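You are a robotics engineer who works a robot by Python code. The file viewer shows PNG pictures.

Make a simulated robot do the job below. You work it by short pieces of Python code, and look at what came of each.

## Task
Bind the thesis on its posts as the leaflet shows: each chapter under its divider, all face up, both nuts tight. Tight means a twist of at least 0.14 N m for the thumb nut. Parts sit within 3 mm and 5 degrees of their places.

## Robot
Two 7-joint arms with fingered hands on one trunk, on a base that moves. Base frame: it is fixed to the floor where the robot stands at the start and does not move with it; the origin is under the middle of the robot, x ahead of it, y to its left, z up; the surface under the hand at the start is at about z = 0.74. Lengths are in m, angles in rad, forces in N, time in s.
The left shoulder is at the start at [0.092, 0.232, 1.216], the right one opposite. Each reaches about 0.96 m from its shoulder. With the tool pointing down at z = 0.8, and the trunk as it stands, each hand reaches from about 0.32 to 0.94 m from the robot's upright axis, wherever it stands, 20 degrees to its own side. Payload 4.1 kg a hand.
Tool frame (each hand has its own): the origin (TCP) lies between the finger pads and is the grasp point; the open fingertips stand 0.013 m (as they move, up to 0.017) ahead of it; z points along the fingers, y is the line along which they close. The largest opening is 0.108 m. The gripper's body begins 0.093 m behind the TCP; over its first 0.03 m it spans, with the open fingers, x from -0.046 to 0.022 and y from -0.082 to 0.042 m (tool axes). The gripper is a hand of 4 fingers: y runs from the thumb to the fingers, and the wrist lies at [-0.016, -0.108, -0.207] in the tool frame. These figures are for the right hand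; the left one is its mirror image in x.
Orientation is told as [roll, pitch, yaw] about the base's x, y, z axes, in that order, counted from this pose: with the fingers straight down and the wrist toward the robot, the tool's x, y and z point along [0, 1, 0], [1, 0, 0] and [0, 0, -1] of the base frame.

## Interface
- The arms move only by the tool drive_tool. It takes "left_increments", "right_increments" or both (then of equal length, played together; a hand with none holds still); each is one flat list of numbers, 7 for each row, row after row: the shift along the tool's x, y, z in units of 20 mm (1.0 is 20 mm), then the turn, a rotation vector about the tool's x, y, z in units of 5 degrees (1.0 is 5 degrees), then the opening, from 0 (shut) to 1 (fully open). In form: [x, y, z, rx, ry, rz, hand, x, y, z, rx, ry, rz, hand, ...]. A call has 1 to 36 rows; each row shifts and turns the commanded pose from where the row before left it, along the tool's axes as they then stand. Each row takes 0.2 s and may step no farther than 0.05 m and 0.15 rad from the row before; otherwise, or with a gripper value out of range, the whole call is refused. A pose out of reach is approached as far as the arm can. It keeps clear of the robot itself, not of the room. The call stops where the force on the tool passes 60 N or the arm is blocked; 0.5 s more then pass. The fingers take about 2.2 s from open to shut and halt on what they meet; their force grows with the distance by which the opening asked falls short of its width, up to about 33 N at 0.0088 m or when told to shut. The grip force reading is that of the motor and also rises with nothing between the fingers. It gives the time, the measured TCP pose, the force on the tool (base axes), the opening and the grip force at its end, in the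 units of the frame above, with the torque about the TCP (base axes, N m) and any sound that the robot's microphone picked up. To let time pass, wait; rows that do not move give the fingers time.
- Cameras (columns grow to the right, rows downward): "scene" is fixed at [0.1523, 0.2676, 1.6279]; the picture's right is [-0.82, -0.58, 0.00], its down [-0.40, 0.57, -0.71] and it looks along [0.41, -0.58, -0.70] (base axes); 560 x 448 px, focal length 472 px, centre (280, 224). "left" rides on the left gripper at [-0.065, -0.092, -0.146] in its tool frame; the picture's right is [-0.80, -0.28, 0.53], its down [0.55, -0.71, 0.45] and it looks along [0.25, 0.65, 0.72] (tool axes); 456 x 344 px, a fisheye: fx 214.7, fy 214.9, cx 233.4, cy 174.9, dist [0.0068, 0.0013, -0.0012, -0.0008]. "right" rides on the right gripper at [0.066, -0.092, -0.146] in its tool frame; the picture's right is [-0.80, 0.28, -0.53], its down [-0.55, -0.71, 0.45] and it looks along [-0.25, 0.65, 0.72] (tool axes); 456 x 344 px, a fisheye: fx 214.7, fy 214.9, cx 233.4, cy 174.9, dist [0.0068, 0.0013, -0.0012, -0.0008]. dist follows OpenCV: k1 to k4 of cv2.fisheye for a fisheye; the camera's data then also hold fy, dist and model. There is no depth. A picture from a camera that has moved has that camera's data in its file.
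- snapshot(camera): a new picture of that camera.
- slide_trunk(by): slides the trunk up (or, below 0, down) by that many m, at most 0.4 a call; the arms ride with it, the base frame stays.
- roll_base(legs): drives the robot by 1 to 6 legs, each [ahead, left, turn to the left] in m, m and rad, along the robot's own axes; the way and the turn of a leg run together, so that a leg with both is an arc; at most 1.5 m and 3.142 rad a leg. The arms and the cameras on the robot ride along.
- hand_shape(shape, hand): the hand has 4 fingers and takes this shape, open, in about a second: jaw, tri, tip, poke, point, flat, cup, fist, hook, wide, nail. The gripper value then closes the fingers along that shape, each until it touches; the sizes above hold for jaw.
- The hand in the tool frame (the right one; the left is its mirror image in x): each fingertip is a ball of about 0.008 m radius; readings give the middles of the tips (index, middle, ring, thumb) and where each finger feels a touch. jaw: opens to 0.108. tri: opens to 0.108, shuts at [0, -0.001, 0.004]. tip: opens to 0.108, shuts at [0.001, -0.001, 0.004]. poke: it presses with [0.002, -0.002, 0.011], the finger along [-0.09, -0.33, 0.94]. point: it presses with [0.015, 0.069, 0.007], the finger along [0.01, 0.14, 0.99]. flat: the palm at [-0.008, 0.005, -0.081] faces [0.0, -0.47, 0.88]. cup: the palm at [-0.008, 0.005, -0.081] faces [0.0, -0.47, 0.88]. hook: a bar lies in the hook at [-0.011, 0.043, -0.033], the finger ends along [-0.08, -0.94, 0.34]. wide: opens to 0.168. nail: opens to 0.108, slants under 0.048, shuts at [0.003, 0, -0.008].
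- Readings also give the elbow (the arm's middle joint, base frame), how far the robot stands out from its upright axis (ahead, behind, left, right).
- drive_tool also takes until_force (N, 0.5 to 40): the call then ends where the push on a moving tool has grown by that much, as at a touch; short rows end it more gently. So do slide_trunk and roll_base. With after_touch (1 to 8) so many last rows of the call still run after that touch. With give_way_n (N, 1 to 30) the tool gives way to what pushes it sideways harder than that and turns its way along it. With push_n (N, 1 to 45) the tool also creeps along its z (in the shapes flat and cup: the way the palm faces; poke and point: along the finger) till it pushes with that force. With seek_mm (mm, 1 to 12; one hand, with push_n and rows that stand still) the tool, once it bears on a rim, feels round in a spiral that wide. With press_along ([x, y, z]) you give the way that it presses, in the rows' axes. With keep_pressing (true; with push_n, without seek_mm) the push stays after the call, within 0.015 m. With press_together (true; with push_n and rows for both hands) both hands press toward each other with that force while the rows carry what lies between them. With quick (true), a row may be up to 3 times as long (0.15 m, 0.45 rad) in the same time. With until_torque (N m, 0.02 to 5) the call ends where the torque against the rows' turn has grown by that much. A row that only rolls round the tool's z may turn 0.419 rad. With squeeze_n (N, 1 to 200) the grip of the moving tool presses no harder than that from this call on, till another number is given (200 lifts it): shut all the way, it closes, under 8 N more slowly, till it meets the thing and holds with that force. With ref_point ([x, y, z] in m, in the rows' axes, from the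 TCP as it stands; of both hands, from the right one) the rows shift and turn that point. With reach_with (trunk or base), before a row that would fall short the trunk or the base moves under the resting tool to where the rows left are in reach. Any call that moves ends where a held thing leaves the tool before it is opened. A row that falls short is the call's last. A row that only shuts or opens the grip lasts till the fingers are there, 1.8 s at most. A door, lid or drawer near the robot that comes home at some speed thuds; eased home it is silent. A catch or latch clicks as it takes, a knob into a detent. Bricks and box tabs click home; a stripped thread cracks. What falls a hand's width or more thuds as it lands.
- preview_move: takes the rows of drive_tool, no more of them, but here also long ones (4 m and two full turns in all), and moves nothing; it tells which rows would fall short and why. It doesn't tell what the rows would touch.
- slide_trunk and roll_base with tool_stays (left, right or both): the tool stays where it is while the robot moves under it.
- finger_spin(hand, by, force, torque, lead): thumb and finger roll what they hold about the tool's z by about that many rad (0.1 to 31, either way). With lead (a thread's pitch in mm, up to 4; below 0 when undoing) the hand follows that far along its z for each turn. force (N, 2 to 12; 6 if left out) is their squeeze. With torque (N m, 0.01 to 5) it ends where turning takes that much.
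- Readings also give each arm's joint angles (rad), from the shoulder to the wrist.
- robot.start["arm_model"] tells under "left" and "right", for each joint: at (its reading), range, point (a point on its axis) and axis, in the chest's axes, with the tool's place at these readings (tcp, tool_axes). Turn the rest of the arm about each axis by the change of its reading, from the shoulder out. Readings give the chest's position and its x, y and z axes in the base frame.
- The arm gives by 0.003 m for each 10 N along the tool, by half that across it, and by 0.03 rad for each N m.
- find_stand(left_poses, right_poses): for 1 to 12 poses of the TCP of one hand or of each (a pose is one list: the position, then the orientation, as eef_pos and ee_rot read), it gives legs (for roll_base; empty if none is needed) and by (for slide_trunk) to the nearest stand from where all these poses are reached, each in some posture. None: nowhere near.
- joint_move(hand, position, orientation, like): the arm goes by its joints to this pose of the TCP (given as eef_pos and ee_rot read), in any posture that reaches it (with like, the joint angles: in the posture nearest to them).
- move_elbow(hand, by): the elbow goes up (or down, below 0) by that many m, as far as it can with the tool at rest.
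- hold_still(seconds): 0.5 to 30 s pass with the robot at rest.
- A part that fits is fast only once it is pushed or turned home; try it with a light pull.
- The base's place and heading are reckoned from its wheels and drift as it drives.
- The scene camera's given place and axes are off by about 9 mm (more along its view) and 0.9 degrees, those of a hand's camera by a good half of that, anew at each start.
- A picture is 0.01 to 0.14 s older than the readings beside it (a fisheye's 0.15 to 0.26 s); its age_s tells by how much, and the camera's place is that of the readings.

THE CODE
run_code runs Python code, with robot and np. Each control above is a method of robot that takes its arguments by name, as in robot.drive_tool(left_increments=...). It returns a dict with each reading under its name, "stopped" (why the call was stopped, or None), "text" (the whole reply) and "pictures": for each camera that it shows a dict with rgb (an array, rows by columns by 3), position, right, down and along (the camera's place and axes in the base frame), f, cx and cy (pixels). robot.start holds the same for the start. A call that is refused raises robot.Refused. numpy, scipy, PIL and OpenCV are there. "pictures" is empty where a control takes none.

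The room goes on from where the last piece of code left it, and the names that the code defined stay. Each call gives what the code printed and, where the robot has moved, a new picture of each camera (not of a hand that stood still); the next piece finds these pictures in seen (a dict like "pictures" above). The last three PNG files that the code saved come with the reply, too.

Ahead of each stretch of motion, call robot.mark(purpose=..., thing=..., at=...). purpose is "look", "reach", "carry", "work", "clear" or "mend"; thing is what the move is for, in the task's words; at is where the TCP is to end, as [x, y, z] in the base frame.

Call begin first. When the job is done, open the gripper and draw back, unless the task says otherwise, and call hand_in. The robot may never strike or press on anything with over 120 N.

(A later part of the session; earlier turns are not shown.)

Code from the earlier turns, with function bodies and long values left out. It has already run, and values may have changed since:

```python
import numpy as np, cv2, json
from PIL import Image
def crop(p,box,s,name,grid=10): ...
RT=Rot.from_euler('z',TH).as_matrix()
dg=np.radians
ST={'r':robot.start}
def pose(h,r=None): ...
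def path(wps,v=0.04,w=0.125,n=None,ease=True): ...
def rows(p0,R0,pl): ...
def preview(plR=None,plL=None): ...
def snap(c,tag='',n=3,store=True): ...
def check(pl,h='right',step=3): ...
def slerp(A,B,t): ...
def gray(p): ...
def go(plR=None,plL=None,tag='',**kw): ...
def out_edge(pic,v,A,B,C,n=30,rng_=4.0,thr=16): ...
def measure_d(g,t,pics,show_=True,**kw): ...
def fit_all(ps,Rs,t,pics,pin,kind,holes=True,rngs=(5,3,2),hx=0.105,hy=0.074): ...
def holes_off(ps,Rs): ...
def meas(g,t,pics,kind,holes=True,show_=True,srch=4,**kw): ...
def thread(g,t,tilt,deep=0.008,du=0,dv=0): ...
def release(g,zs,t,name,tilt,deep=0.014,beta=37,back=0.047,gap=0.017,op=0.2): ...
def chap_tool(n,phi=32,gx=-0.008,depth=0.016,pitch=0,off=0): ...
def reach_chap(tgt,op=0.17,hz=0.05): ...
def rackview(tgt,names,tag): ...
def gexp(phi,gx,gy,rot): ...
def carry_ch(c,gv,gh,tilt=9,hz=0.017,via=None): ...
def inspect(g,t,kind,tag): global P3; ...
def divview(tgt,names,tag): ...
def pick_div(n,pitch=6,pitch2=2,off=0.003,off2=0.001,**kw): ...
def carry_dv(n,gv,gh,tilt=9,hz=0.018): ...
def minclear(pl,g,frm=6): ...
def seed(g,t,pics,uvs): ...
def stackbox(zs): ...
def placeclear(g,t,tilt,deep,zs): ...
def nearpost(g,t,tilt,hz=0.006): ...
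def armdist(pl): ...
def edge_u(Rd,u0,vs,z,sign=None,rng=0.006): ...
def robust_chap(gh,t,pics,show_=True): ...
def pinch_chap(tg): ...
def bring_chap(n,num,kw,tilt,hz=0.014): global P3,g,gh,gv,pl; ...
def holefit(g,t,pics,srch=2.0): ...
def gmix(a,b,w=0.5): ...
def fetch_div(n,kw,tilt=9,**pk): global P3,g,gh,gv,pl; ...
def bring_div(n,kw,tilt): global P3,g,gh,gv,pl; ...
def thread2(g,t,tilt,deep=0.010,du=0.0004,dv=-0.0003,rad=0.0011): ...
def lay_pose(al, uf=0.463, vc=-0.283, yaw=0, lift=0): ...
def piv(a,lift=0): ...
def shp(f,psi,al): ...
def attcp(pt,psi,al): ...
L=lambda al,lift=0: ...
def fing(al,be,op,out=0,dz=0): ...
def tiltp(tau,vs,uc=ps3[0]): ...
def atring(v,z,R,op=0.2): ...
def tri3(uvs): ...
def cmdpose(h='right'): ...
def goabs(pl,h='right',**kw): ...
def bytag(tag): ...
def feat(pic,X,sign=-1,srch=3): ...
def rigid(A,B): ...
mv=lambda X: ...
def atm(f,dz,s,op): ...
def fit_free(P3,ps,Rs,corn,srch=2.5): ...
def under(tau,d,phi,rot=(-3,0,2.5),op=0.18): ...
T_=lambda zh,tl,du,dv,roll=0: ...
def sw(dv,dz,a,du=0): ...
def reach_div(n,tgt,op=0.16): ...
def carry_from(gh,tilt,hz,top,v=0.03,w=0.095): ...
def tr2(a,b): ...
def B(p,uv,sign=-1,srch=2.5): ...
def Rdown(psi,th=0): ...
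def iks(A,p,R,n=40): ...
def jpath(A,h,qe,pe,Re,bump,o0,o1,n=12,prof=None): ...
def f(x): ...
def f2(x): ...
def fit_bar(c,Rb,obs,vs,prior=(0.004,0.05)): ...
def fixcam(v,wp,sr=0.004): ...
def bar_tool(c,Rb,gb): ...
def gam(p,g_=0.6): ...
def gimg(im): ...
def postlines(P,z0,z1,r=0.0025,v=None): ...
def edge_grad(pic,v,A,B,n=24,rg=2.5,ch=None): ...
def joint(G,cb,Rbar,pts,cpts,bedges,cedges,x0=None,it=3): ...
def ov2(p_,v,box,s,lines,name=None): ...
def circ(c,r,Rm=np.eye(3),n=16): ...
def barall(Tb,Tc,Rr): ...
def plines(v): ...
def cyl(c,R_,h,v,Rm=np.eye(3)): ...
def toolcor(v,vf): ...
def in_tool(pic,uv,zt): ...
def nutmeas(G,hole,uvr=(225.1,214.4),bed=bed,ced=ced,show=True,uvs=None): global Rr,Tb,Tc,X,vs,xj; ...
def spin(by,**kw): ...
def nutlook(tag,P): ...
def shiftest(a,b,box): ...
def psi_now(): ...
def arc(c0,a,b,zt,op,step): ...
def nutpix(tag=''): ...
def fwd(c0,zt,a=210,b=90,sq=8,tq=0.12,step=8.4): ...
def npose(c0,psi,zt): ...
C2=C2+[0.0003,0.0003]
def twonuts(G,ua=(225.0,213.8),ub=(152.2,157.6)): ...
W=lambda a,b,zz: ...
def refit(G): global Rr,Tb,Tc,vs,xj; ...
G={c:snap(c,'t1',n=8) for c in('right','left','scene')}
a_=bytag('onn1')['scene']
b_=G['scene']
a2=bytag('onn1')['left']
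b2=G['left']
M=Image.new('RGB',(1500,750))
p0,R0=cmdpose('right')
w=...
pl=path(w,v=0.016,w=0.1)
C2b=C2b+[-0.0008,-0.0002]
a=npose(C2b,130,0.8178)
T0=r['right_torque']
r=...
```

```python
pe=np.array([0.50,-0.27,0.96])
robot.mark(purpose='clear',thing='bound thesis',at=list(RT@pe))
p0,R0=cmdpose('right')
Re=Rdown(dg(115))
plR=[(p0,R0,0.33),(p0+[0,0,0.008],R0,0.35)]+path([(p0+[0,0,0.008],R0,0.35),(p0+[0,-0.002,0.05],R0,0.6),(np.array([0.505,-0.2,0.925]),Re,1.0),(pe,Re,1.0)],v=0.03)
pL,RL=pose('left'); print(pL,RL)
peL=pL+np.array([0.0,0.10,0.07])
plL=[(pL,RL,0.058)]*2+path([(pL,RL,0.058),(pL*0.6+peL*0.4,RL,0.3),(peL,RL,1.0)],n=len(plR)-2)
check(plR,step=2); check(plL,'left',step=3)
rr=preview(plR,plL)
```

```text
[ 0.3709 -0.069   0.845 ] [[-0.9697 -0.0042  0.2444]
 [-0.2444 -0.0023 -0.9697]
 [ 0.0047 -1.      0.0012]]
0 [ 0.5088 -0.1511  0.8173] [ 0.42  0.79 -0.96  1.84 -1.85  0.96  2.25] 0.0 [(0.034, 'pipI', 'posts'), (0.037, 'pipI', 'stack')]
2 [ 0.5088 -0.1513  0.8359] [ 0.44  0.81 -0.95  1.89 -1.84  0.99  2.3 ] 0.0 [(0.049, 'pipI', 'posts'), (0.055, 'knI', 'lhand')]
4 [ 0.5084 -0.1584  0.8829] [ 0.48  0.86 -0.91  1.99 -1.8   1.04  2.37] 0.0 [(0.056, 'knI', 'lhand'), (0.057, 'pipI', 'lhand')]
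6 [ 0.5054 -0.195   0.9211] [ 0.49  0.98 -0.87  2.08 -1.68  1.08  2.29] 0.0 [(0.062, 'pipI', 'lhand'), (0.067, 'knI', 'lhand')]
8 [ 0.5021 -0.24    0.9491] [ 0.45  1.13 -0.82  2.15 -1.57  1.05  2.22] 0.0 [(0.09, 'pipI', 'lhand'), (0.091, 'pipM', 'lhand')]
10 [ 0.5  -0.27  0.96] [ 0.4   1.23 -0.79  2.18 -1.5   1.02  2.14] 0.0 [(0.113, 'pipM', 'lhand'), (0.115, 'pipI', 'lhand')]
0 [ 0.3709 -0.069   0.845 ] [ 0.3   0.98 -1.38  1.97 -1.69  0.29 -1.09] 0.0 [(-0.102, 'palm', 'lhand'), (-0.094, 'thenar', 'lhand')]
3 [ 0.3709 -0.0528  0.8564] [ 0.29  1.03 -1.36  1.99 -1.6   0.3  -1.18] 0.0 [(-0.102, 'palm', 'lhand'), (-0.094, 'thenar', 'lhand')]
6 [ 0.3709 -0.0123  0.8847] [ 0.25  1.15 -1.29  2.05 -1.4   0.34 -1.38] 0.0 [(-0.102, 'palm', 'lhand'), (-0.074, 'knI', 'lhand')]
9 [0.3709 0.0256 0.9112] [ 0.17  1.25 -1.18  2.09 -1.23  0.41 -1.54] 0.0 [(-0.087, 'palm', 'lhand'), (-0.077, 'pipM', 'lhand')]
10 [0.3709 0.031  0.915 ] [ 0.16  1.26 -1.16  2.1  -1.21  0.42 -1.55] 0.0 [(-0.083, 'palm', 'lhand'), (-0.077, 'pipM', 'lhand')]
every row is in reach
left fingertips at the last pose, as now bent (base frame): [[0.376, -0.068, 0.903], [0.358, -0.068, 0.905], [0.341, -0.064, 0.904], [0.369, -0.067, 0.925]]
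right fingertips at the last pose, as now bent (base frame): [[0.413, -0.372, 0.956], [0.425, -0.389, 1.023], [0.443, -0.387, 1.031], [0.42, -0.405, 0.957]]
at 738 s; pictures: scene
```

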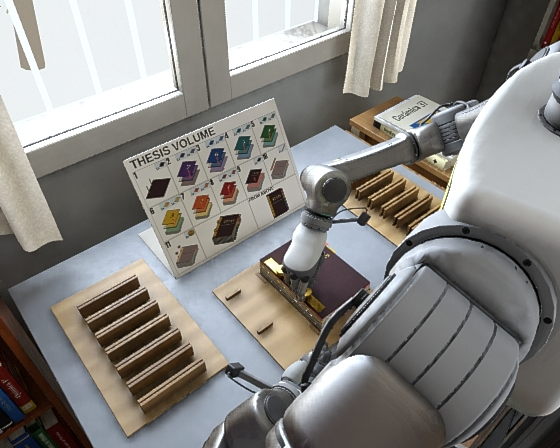

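```python
r=go(plR,plL,squeeze_n=200) if False else robot.drive_tool(right_increments=rows(p0,R0,plR),left_increments=rows(pL,RL,plL)); ST['r']=r; print(r['stopped'],r.get('heard'),pose('right')[0],pose('left')[0],r['right_opening'],r['left_opening'])
G={c:snap(c,'final',n=8) for c in('right','left','scene')}
crop(G['scene'],(200,150,400,370),6,'a.png'); crop(gam(G['right'],0.8),(60,130,300,344),6,'b.png'); crop(gam(G['left'],0.8),(200,60,420,260),6,'c.png')
```

```text
None None [ 0.4987 -0.2696  0.9591] [0.3711 0.0307 0.915 ] 0.1012 0.0601
at 742 s; pictures: scene, right, left, a.png, b.png, c.png
```

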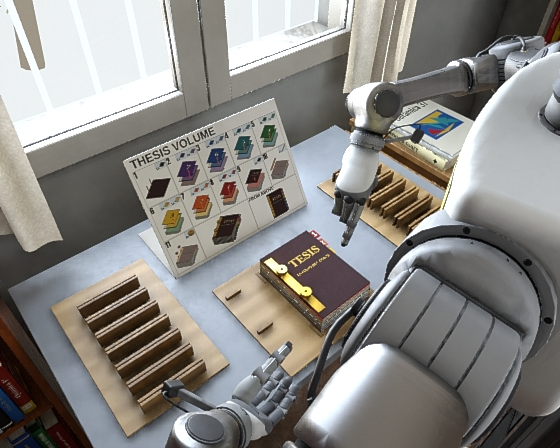

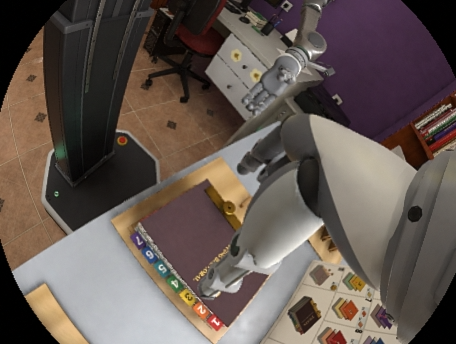

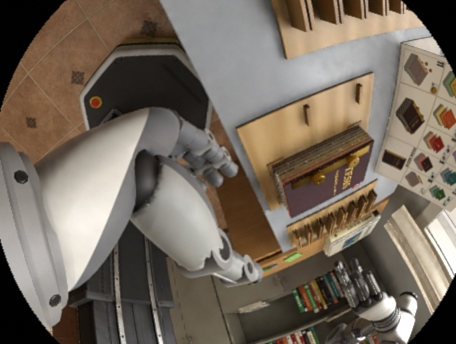

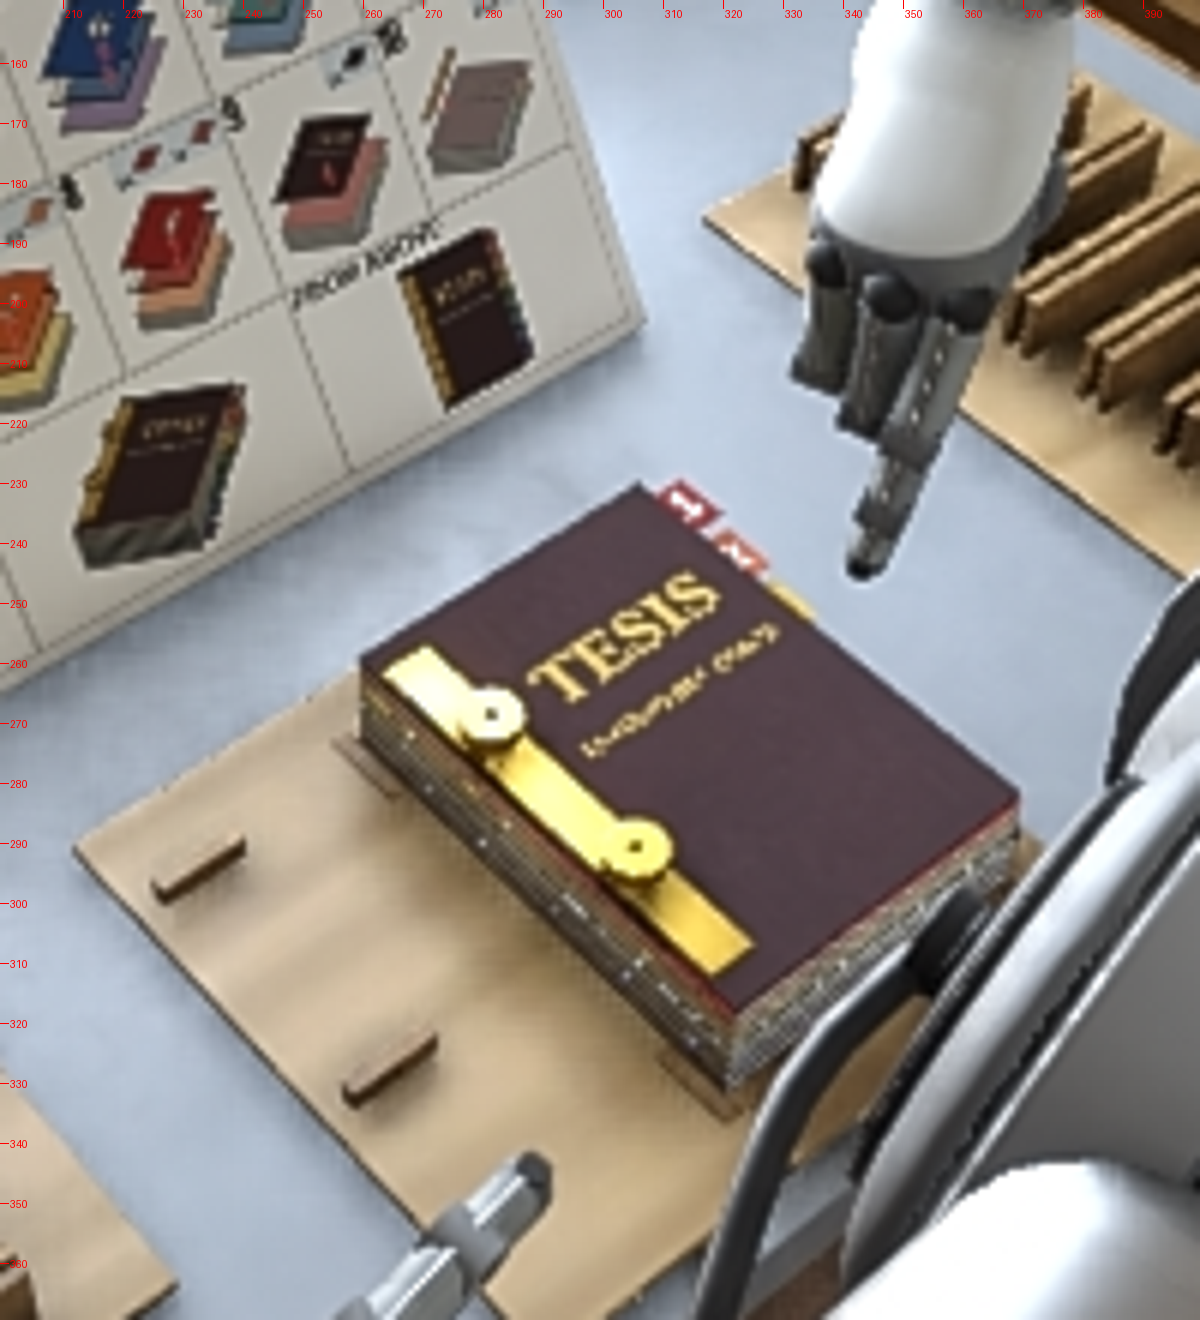

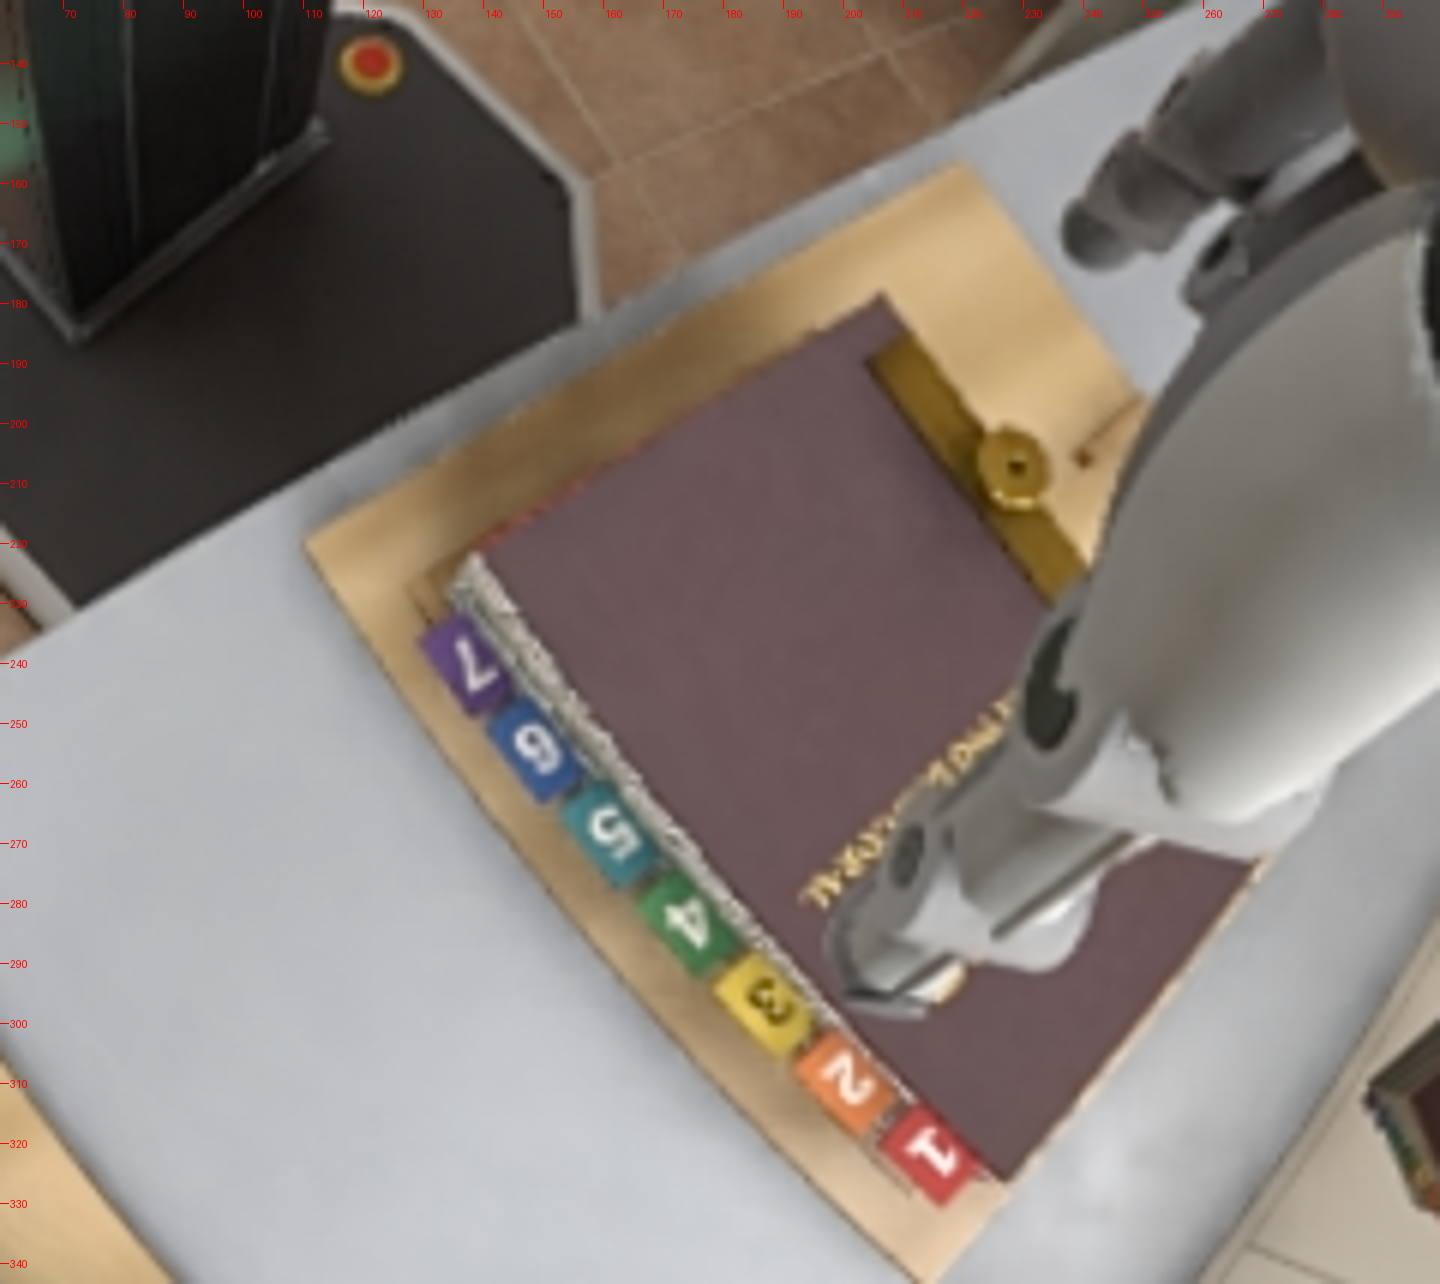

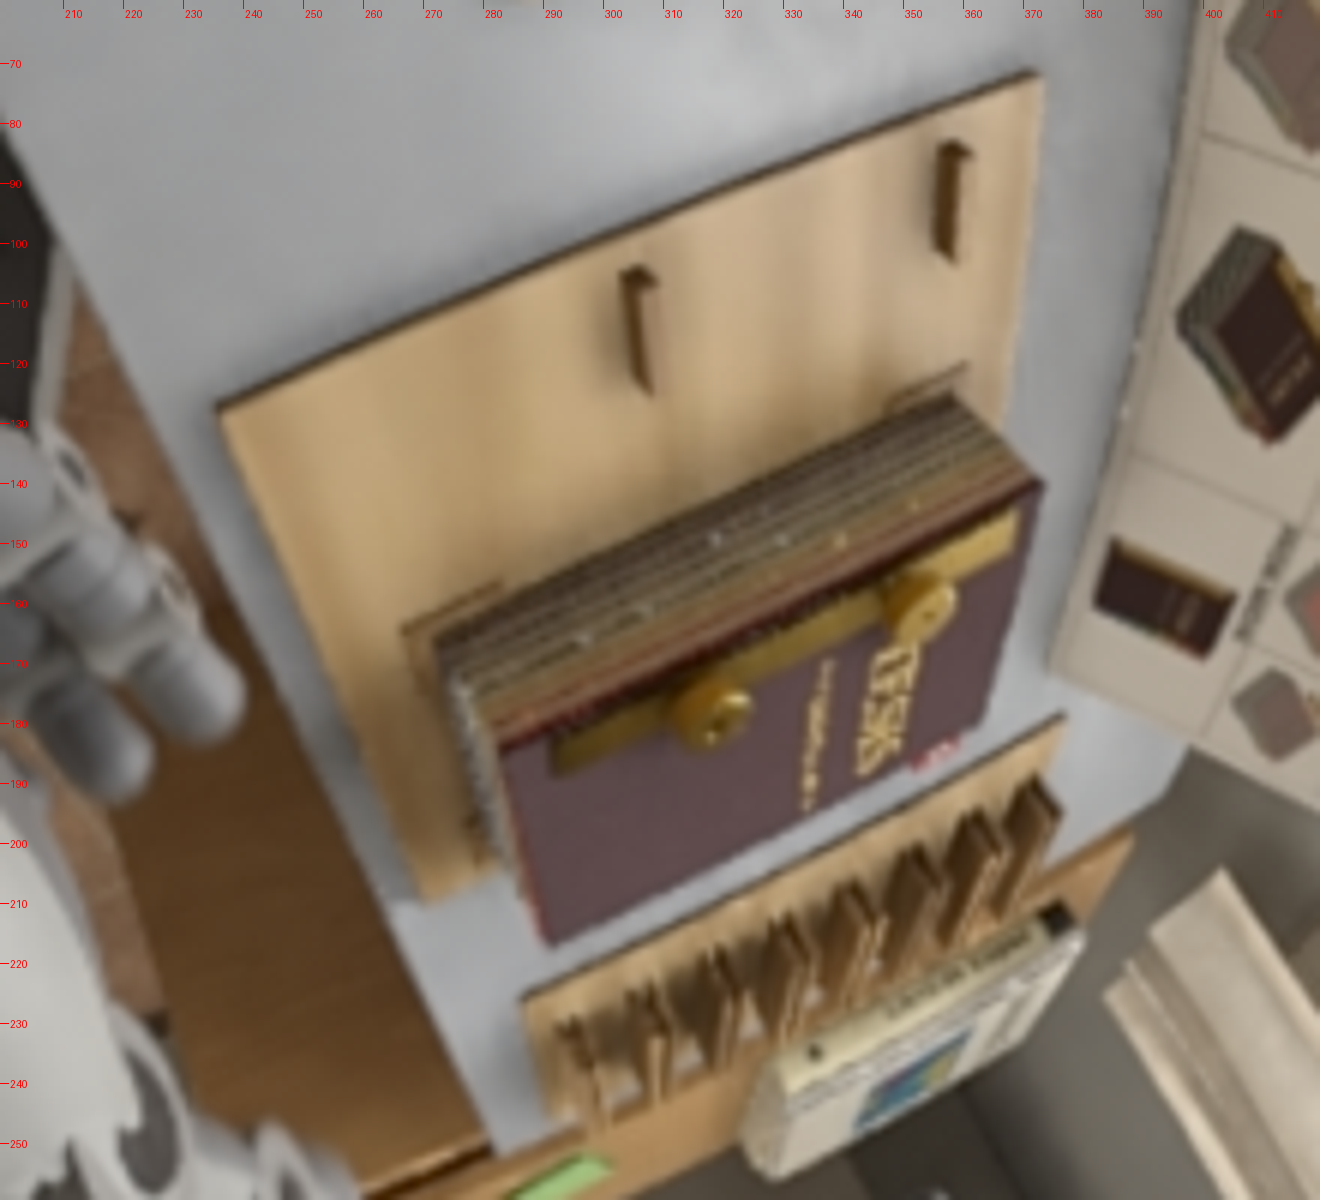

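Request:
hand_in()

```text
Handed in.
```

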